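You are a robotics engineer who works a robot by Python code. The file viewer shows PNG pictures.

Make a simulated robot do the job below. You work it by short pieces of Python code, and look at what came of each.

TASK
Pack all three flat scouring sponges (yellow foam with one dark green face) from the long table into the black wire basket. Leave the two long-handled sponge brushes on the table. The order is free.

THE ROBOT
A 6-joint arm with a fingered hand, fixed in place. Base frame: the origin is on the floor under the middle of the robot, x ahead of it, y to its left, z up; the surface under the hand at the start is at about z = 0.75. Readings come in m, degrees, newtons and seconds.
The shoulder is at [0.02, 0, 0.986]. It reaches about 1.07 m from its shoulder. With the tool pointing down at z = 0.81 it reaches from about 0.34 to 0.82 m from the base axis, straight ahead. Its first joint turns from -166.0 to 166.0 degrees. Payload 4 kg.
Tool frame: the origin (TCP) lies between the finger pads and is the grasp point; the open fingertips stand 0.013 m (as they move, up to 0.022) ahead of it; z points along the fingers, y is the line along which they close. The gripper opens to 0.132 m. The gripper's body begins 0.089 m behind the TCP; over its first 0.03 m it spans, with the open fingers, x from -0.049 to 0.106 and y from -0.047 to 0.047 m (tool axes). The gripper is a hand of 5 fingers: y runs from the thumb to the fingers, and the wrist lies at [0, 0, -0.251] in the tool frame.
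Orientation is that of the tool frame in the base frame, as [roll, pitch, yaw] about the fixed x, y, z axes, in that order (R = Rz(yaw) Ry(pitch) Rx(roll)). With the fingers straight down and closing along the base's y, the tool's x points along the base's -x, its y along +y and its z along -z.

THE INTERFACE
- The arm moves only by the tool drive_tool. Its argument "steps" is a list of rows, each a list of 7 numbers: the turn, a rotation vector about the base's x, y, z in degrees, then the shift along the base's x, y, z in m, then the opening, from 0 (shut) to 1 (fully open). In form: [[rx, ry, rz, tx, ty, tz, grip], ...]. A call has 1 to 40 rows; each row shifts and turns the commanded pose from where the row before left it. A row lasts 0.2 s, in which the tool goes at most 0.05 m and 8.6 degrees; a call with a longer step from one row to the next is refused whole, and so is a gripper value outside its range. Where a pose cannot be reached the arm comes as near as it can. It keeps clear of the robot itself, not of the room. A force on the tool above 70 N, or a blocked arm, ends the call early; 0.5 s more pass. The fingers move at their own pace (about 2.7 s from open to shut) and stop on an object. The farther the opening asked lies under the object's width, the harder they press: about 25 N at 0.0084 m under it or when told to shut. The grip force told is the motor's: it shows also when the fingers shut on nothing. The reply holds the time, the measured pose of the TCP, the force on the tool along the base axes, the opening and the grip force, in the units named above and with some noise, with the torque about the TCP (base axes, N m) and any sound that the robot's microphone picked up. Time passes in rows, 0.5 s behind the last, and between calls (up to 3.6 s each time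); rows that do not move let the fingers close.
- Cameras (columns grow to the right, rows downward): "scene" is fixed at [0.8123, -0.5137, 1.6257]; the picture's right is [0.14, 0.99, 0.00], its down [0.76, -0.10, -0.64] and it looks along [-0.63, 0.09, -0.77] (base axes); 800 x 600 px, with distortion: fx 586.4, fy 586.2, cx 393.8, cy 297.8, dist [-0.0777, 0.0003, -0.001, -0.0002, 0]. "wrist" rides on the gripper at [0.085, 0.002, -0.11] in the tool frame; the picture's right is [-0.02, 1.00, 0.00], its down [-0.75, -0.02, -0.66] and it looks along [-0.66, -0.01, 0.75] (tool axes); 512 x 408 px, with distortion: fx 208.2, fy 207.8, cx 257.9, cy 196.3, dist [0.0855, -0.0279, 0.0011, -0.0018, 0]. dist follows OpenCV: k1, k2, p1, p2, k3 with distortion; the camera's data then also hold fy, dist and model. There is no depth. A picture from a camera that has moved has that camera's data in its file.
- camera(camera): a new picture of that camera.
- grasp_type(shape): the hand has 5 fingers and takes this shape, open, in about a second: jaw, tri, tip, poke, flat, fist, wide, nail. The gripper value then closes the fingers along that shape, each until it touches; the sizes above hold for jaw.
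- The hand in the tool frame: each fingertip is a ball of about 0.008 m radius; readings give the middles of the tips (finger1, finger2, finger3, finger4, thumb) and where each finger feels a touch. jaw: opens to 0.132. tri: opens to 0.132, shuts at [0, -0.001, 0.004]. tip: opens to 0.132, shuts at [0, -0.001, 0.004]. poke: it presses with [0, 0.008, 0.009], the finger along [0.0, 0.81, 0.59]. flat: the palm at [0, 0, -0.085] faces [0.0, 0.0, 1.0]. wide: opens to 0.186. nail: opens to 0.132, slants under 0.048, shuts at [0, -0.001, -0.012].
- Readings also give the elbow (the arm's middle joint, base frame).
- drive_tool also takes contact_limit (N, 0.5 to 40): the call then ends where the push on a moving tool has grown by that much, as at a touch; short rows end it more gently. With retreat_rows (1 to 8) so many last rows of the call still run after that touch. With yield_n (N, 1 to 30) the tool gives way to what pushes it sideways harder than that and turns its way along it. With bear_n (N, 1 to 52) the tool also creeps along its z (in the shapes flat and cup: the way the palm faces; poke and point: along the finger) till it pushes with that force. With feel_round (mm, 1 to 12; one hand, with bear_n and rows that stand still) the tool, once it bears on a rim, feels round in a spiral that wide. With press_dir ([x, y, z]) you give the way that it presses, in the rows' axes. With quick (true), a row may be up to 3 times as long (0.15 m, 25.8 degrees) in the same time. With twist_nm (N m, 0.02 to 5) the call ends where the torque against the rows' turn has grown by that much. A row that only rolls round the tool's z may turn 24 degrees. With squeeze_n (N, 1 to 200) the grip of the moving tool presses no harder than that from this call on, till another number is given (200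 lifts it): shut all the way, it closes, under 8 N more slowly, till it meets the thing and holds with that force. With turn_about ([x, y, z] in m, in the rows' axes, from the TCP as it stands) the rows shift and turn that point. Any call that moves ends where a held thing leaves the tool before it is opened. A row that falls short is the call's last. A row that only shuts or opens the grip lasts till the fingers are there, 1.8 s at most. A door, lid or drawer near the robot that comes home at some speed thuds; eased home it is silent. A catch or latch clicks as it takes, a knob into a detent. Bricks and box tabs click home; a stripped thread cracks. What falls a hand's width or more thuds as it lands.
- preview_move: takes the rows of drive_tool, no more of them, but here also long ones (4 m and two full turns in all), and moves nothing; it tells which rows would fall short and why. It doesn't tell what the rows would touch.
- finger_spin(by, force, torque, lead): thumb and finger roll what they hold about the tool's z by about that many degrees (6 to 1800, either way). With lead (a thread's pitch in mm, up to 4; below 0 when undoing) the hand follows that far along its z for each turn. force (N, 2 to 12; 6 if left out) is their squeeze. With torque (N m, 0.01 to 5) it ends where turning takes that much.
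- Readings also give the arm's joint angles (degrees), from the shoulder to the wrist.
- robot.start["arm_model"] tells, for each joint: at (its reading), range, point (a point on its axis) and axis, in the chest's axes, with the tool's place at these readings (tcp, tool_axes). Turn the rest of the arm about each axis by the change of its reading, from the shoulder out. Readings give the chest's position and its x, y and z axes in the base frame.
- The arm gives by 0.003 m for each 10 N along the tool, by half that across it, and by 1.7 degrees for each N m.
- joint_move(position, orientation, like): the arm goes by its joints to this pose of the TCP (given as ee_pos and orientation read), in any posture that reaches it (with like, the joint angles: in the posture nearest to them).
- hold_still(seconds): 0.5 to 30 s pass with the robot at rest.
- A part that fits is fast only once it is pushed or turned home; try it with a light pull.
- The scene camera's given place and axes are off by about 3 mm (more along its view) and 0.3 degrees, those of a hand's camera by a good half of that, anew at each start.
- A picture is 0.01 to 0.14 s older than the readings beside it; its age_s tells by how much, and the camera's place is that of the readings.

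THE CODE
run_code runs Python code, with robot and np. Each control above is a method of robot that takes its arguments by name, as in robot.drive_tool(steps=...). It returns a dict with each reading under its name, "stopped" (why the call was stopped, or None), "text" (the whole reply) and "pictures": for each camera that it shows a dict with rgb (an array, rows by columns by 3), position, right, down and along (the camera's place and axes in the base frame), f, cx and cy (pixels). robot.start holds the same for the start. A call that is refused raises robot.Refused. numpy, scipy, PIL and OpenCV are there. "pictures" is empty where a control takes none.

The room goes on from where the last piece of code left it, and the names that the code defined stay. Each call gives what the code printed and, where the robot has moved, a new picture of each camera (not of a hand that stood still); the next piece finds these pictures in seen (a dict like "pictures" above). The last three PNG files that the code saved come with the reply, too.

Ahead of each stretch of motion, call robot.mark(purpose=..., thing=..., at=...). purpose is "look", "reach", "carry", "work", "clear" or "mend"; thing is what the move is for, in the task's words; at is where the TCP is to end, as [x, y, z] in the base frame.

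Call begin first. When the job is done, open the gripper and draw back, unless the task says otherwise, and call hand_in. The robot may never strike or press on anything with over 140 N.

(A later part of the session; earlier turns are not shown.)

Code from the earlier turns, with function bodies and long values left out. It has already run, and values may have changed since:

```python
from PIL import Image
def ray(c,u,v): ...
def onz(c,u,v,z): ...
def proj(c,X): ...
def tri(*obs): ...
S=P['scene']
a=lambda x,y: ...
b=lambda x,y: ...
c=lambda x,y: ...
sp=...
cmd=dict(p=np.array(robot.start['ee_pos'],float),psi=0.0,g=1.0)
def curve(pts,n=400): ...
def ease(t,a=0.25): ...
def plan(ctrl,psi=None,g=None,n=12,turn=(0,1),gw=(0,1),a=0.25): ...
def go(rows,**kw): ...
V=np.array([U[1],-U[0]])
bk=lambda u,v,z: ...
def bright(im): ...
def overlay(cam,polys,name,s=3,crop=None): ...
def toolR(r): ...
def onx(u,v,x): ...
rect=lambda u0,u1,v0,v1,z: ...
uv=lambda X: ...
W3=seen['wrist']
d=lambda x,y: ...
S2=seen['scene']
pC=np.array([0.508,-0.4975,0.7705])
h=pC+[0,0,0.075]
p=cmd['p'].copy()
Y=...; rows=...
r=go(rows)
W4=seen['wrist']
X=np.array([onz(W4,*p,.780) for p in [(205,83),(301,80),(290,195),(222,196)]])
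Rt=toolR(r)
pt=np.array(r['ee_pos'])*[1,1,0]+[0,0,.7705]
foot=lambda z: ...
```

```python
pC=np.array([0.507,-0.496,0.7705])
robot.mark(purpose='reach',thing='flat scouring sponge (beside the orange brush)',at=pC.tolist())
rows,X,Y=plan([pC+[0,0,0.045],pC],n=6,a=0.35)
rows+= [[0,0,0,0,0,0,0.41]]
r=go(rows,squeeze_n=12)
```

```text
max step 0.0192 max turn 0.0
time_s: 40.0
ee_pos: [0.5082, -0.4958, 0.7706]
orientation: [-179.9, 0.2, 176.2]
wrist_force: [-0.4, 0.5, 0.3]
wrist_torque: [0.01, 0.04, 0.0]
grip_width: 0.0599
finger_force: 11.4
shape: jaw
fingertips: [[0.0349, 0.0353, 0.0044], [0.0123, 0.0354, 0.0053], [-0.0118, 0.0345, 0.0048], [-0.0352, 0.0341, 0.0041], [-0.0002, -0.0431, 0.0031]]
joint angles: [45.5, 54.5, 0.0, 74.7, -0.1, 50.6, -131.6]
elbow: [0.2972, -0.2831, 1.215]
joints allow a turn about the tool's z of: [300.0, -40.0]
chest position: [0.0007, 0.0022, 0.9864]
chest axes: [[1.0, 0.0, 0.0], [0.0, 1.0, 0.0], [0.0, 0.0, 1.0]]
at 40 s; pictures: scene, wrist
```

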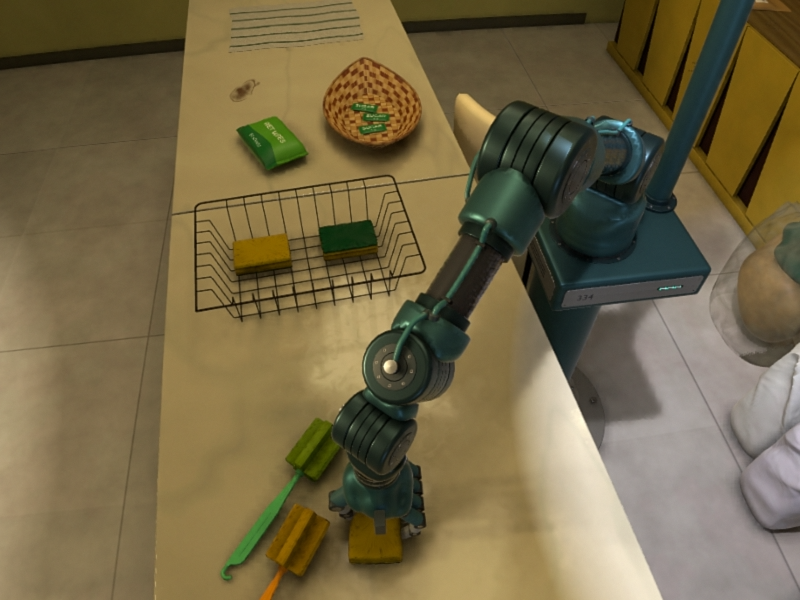

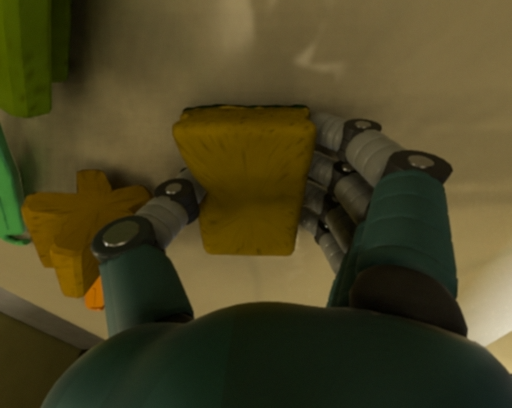

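```python
tC=bk(.005,.042,.7755)
robot.mark(purpose='carry',thing='flat scouring sponge (beside the orange brush)',at=tC.tolist())
h=np.r_[tC[:2],0.872];p=cmd['p'].copy()
rows,X,Y=plan([p+[0,0.004,0.06],p+[-0.015,0.002,0.145],[0.25,-0.535,0.94],h+[0.01,0.002,0.075],h],psi=-85,n=20,turn=(0.22,0.92),a=0.2)
print(np.c_[X,Y])
r=go(rows)
```

```text
max step 0.0381 max turn 6.82
[[  0.507   -0.496    0.7705  -3.8   ]
 [  0.507   -0.4957   0.7753  -3.8   ]
 [  0.5067  -0.4949   0.7895  -3.8   ]
 [  0.505   -0.4939   0.8132  -3.8   ]
 [  0.4983  -0.4939   0.8458  -3.8   ]
 [  0.4798  -0.4963   0.8788  -4.3849]
 [  0.4498  -0.5013   0.9013  -7.9591]
 [  0.4147  -0.5071   0.9147 -14.3765]
 [  0.3781  -0.5132   0.9231 -21.2   ]
 [  0.3409  -0.5193   0.9287 -28.0235]
 [  0.3035  -0.5253   0.9328 -34.8471]
 [  0.266   -0.5313   0.9358 -41.6706]
 [  0.2284  -0.5371   0.9383 -48.4941]
 [  0.1908  -0.5428   0.9401 -55.3176]
 [  0.1531  -0.5484   0.9402 -62.1412]
 [  0.1156  -0.554    0.9369 -68.9647]
 [  0.0791  -0.5594   0.9275 -75.7882]
 [  0.0514  -0.5635   0.9099 -81.8157]
 [  0.0383  -0.5655   0.8903 -84.7401]
 [  0.0342  -0.5662   0.8767 -85.    ]
 [  0.0334  -0.5664   0.872  -85.    ]]
time_s: 44.5
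ee_pos: [0.0332, -0.5676, 0.8724]
orientation: [-179.7, 0.0, 95.0]
wrist_force: [0.1, 0.2, -0.2]
wrist_torque: [-0.01, -0.01, 0.0]
grip_width: 0.0539
finger_force: 0.0
shape: jaw
fingertips: [[0.0352, 0.03, 0.0057], [0.0122, 0.0307, 0.006], [-0.0123, 0.0306, 0.005], [-0.0353, 0.0285, 0.0049], [-0.0002, -0.0431, 0.0031]]
joint angles: [88.5, 33.2, 0.0, 101.1, 0.5, 45.6, -94.0]
elbow: [0.0279, -0.284, 1.345]
joints allow a turn about the tool's z of: [260.0, -70.0]
chest position: [0.0007, 0.0022, 0.9864]
chest axes: [[1.0, -0.0001, 0.0], [0.0001, 1.0, 0.0], [0.0, 0.0, 1.0]]
at 45 s; pictures: scene, wrist
```

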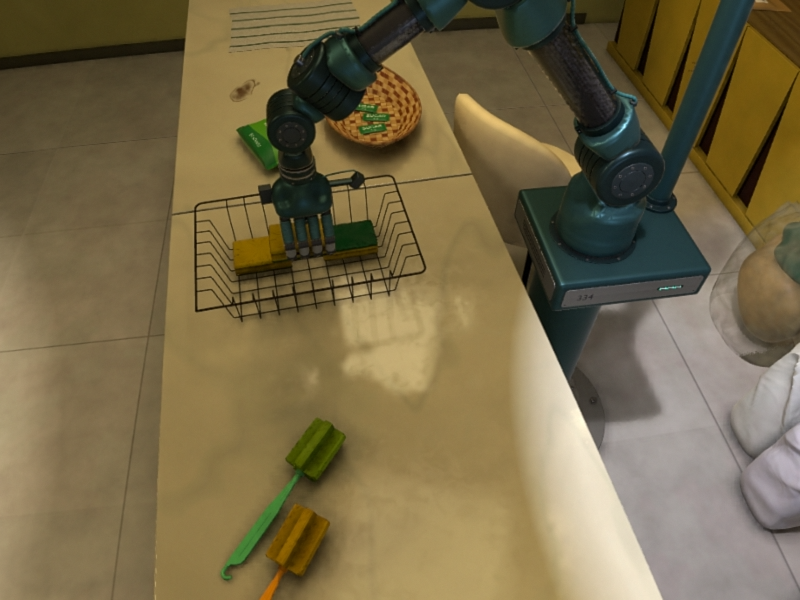

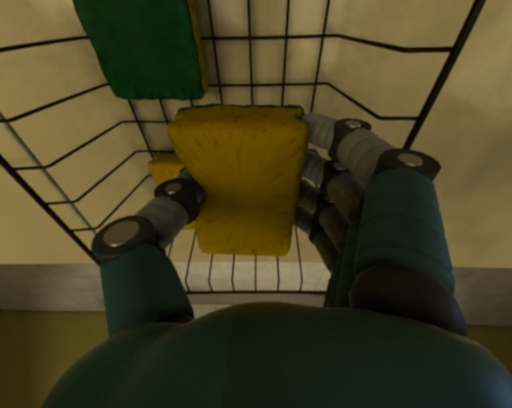

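```python
W5=seen['wrist']
for n,p,z in [('G edge',(202,98),.786),('G edge2',(188,5),.786),('G bottom',(208,90),.757),('near floor bend',(338,36),.753),('near knee',(407,50),.841),('near knee2',(379,118),.841),
  ('held near L',(168,127),.881),('held near R',(309,125),.881),('held far L',(200,253),.881),('held far R',(289,255),.881)]:
    print(n,uv(onz(W5,*p,z)))
for n,p in [('A nearL',(235,265)),('A nearR',(290,257.5))]:
    print(n,uv(onz(S,*p,.785)))
print(uv(np.array(r['ee_pos'])))
```

```text
G edge [ 0.0329 -0.0083  0.786 ]
G edge2 [ 0.0904 -0.0054  0.786 ]
G bottom [ 0.0317 -0.0085  0.757 ]
near floor bend [0.0696 0.1089 0.753 ]
near knee [0.0699 0.1215 0.841 ]
near knee2 [0.034  0.1204 0.841 ]
held near L [ 0.0472 -0.0028  0.881 ]
held near R [0.0475 0.0662 0.881 ]
held far L [-0.0607 -0.0089  0.881 ]
held far R [-0.0648  0.0653  0.881 ]
A nearL [-0.1418 -0.0111  0.785 ]
A nearR [-0.0333 -0.0072  0.785 ]
[0.0038 0.0417 0.8724]
at 45 s; pictures: none, as the robot has not moved
```

```python
tC=bk(.007,.045,.7755)
robot.mark(purpose='carry',thing='flat scouring sponge (third)',at=tC.tolist())
rows,X,Y=plan([tC+[0,0,0.06],tC],n=7,a=0.35)
r=go(rows)
if r['stopped'] is None and np.linalg.norm(r['wrist_force'])<4:
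    robot.mark(purpose='clear',thing='flat scouring sponge (third)',at=tC.tolist())
    r=go([[0,0,0,0,0,0,0.66]])
```

```text
max step 0.0212 max turn 0.0
time_s: 46.3
ee_pos: [0.0353, -0.5647, 0.7751]
orientation: [179.9, 0.2, 95.2]
wrist_force: [0.4, 0.2, 0.0]
wrist_torque: [-0.02, -0.01, 0.0]
grip_width: 0.0539
finger_force: 0.3
shape: jaw
fingertips: [[0.0352, 0.03, 0.0057], [0.0122, 0.0307, 0.006], [-0.0123, 0.0306, 0.005], [-0.0353, 0.0285, 0.0049], [-0.0002, -0.0431, 0.0031]]
joint angles: [88.5, 41.3, 0.0, 104.6, -0.2, 33.8, -93.6]
elbow: [0.0284, -0.3322, 1.3009]
joints allow a turn about the tool's z of: [260.0, -70.0]
chest position: [0.0007, 0.0022, 0.9864]
chest axes: [[1.0, 0.0, 0.0], [0.0, 1.0, 0.0], [0.0, 0.0, 1.0]]
time_s: 47.7
ee_pos: [0.035, -0.5646, 0.7747]
orientation: [179.9, 0.2, 95.1]
wrist_force: [-0.5, -0.2, -0.5]
mean force: [-0.29, -0.11, 0.37]
wrist_torque: [0.0, 0.0, -0.01]
grip_width: 0.0868
finger_force: 0.0
shape: jaw
fingertips: [[0.0349, 0.0505, 0.0052], [0.0117, 0.0527, 0.005], [-0.0127, 0.0501, 0.0045], [-0.0354, 0.0509, 0.0052], [0.0006, -0.0526, 0.0031]]
touch: [-, -, [-0.0092, 0.0684, -0.0147], -, -]
joint angles: [88.6, 41.4, 0.0, 104.6, -0.2, 33.8, -93.6]
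elbow: [0.0284, -0.3322, 1.3009]
joints allow a turn about the tool's z of: [260.0, -70.0]
chest position: [0.0007, 0.0022, 0.9864]
chest axes: [[1.0, 0.0, 0.0], [0.0, 1.0, 0.0], [0.0, 0.0, 1.0]]
at 48 s; pictures: scene, wrist
```

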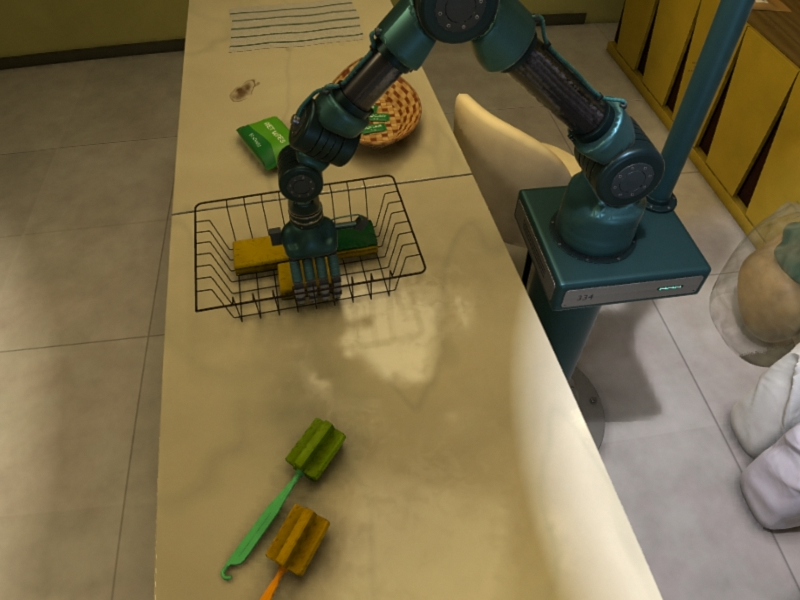

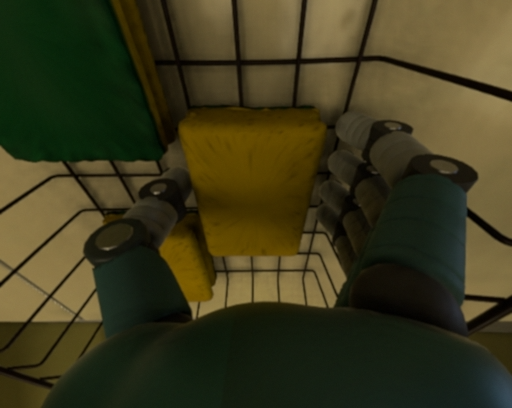

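```python
p=cmd['p'].copy();dv=np.r_[-0.002*V,0]
end=np.array([0.06,-0.53,1.0])
robot.mark(purpose='clear',thing='black wire basket',at=end.tolist())
rows,X,Y=plan([p+dv+[0,0,0.01],p+dv+[0,0,0.08],p+dv+[0,0,0.16],end],g=1.0,n=12,gw=(0.55,0.9),a=0.3)
print(X)
r=go(rows)
F=robot.camera(camera='scene')['pictures']['scene']
Image.fromarray(bright(F['rgb'])[160:340,170:450]).resize((1400,900),Image.BICUBIC).save('a.png')
Image.fromarray((F['rgb']*.5+S['rgb']*.5).astype(np.uint8)[40:600,150:520]).resize((925,1400),Image.BICUBIC).save('b.png')
```

```text
max step 0.0278 max turn 0.0
[[ 0.0362 -0.5641  0.7755]
 [ 0.0357 -0.5642  0.7793]
 [ 0.0349 -0.5642  0.7909]
 [ 0.0344 -0.5643  0.8102]
 [ 0.0342 -0.5643  0.8366]
 [ 0.0342 -0.5643  0.8645]
 [ 0.0349 -0.5634  0.8922]
 [ 0.0376 -0.5598  0.9197]
 [ 0.0426 -0.5531  0.9462]
 [ 0.0493 -0.5442  0.9702]
 [ 0.055  -0.5366  0.987 ]
 [ 0.0587 -0.5317  0.9968]
 [ 0.06   -0.53    1.    ]]
time_s: 50.6
ee_pos: [0.0608, -0.5306, 1.0]
orientation: [179.9, 0.2, 95.2]
wrist_force: [0.7, -0.2, 0.4]
wrist_torque: [0.0, 0.01, -0.03]
grip_width: 0.1318
finger_force: 0.0
shape: jaw
fingertips: [[0.0352, 0.0718, 0.0058], [0.0116, 0.0718, 0.0055], [-0.0122, 0.0733, 0.0057], [-0.0358, 0.073, 0.0062], [0.0, -0.0747, 0.0039]]
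joint angles: [85.7, 21.1, 0.0, 98.9, -0.3, 59.8, -90.7]
elbow: [0.0338, -0.2026, 1.3973]
joints allow a turn about the tool's z of: [260.0, -80.0]
chest position: [0.0007, 0.0022, 0.9864]
chest axes: [[1.0, 0.0, 0.0], [0.0, 1.0, 0.0], [0.0, 0.0, 1.0]]
at 51 s; pictures: scene, wrist, a.png, b.png
```

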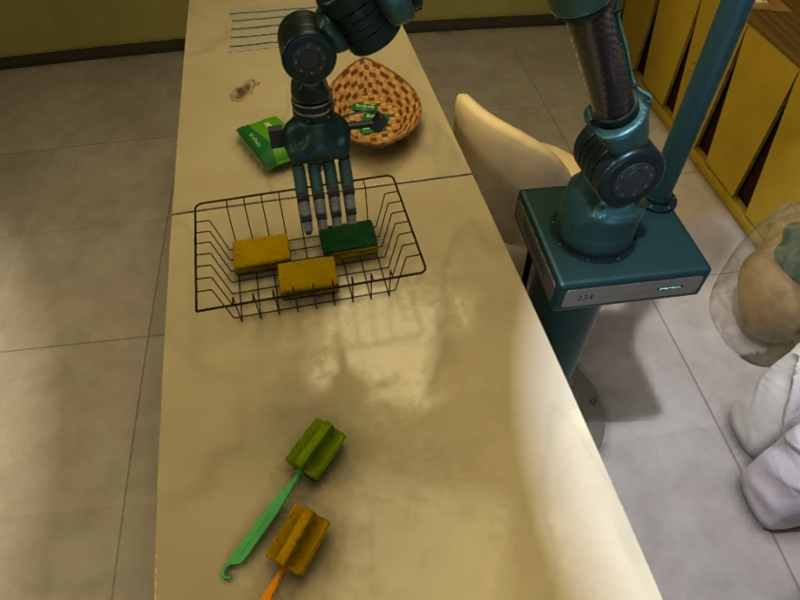

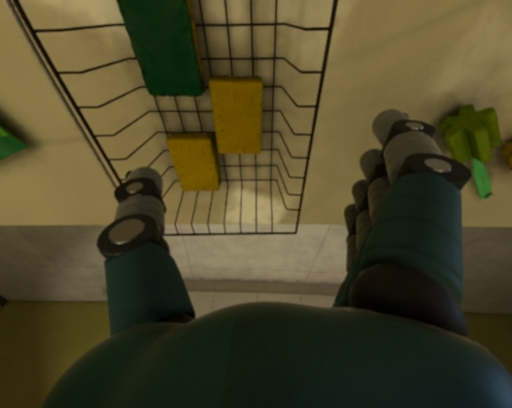

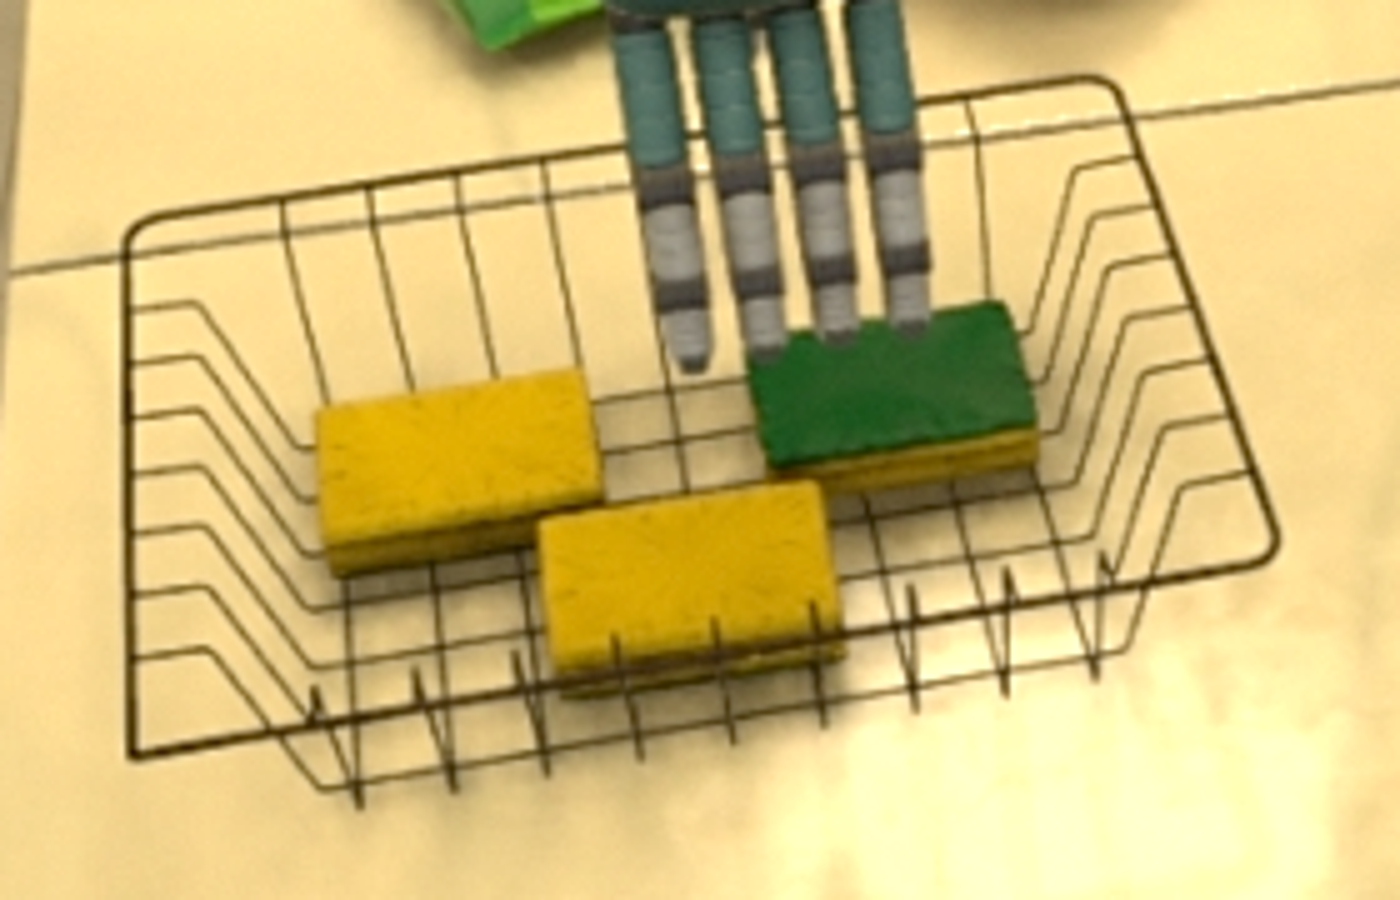

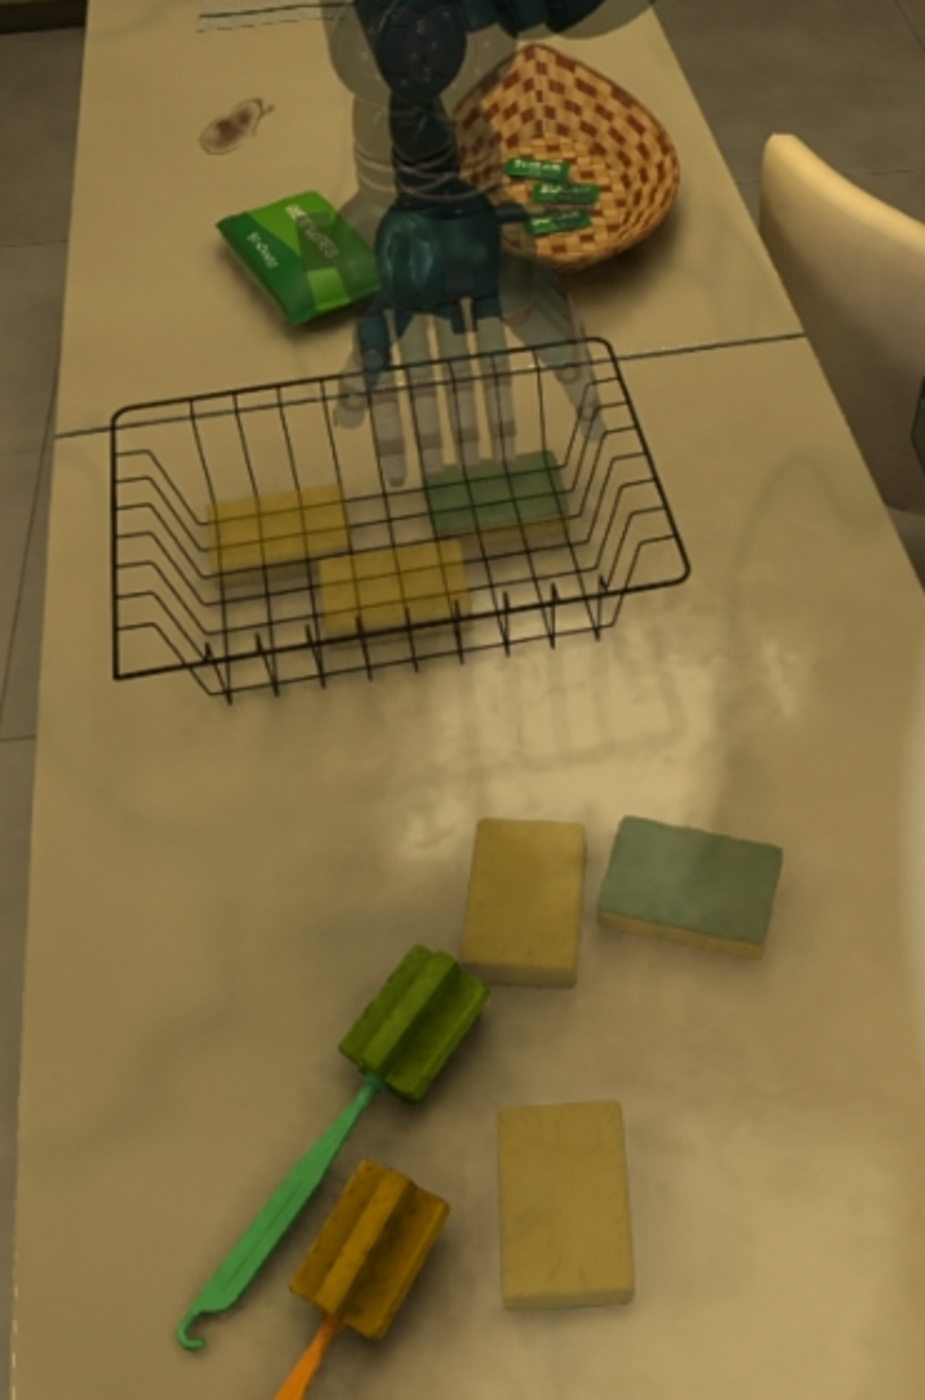

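Request:
hand_in()

```text
Handed in.
```

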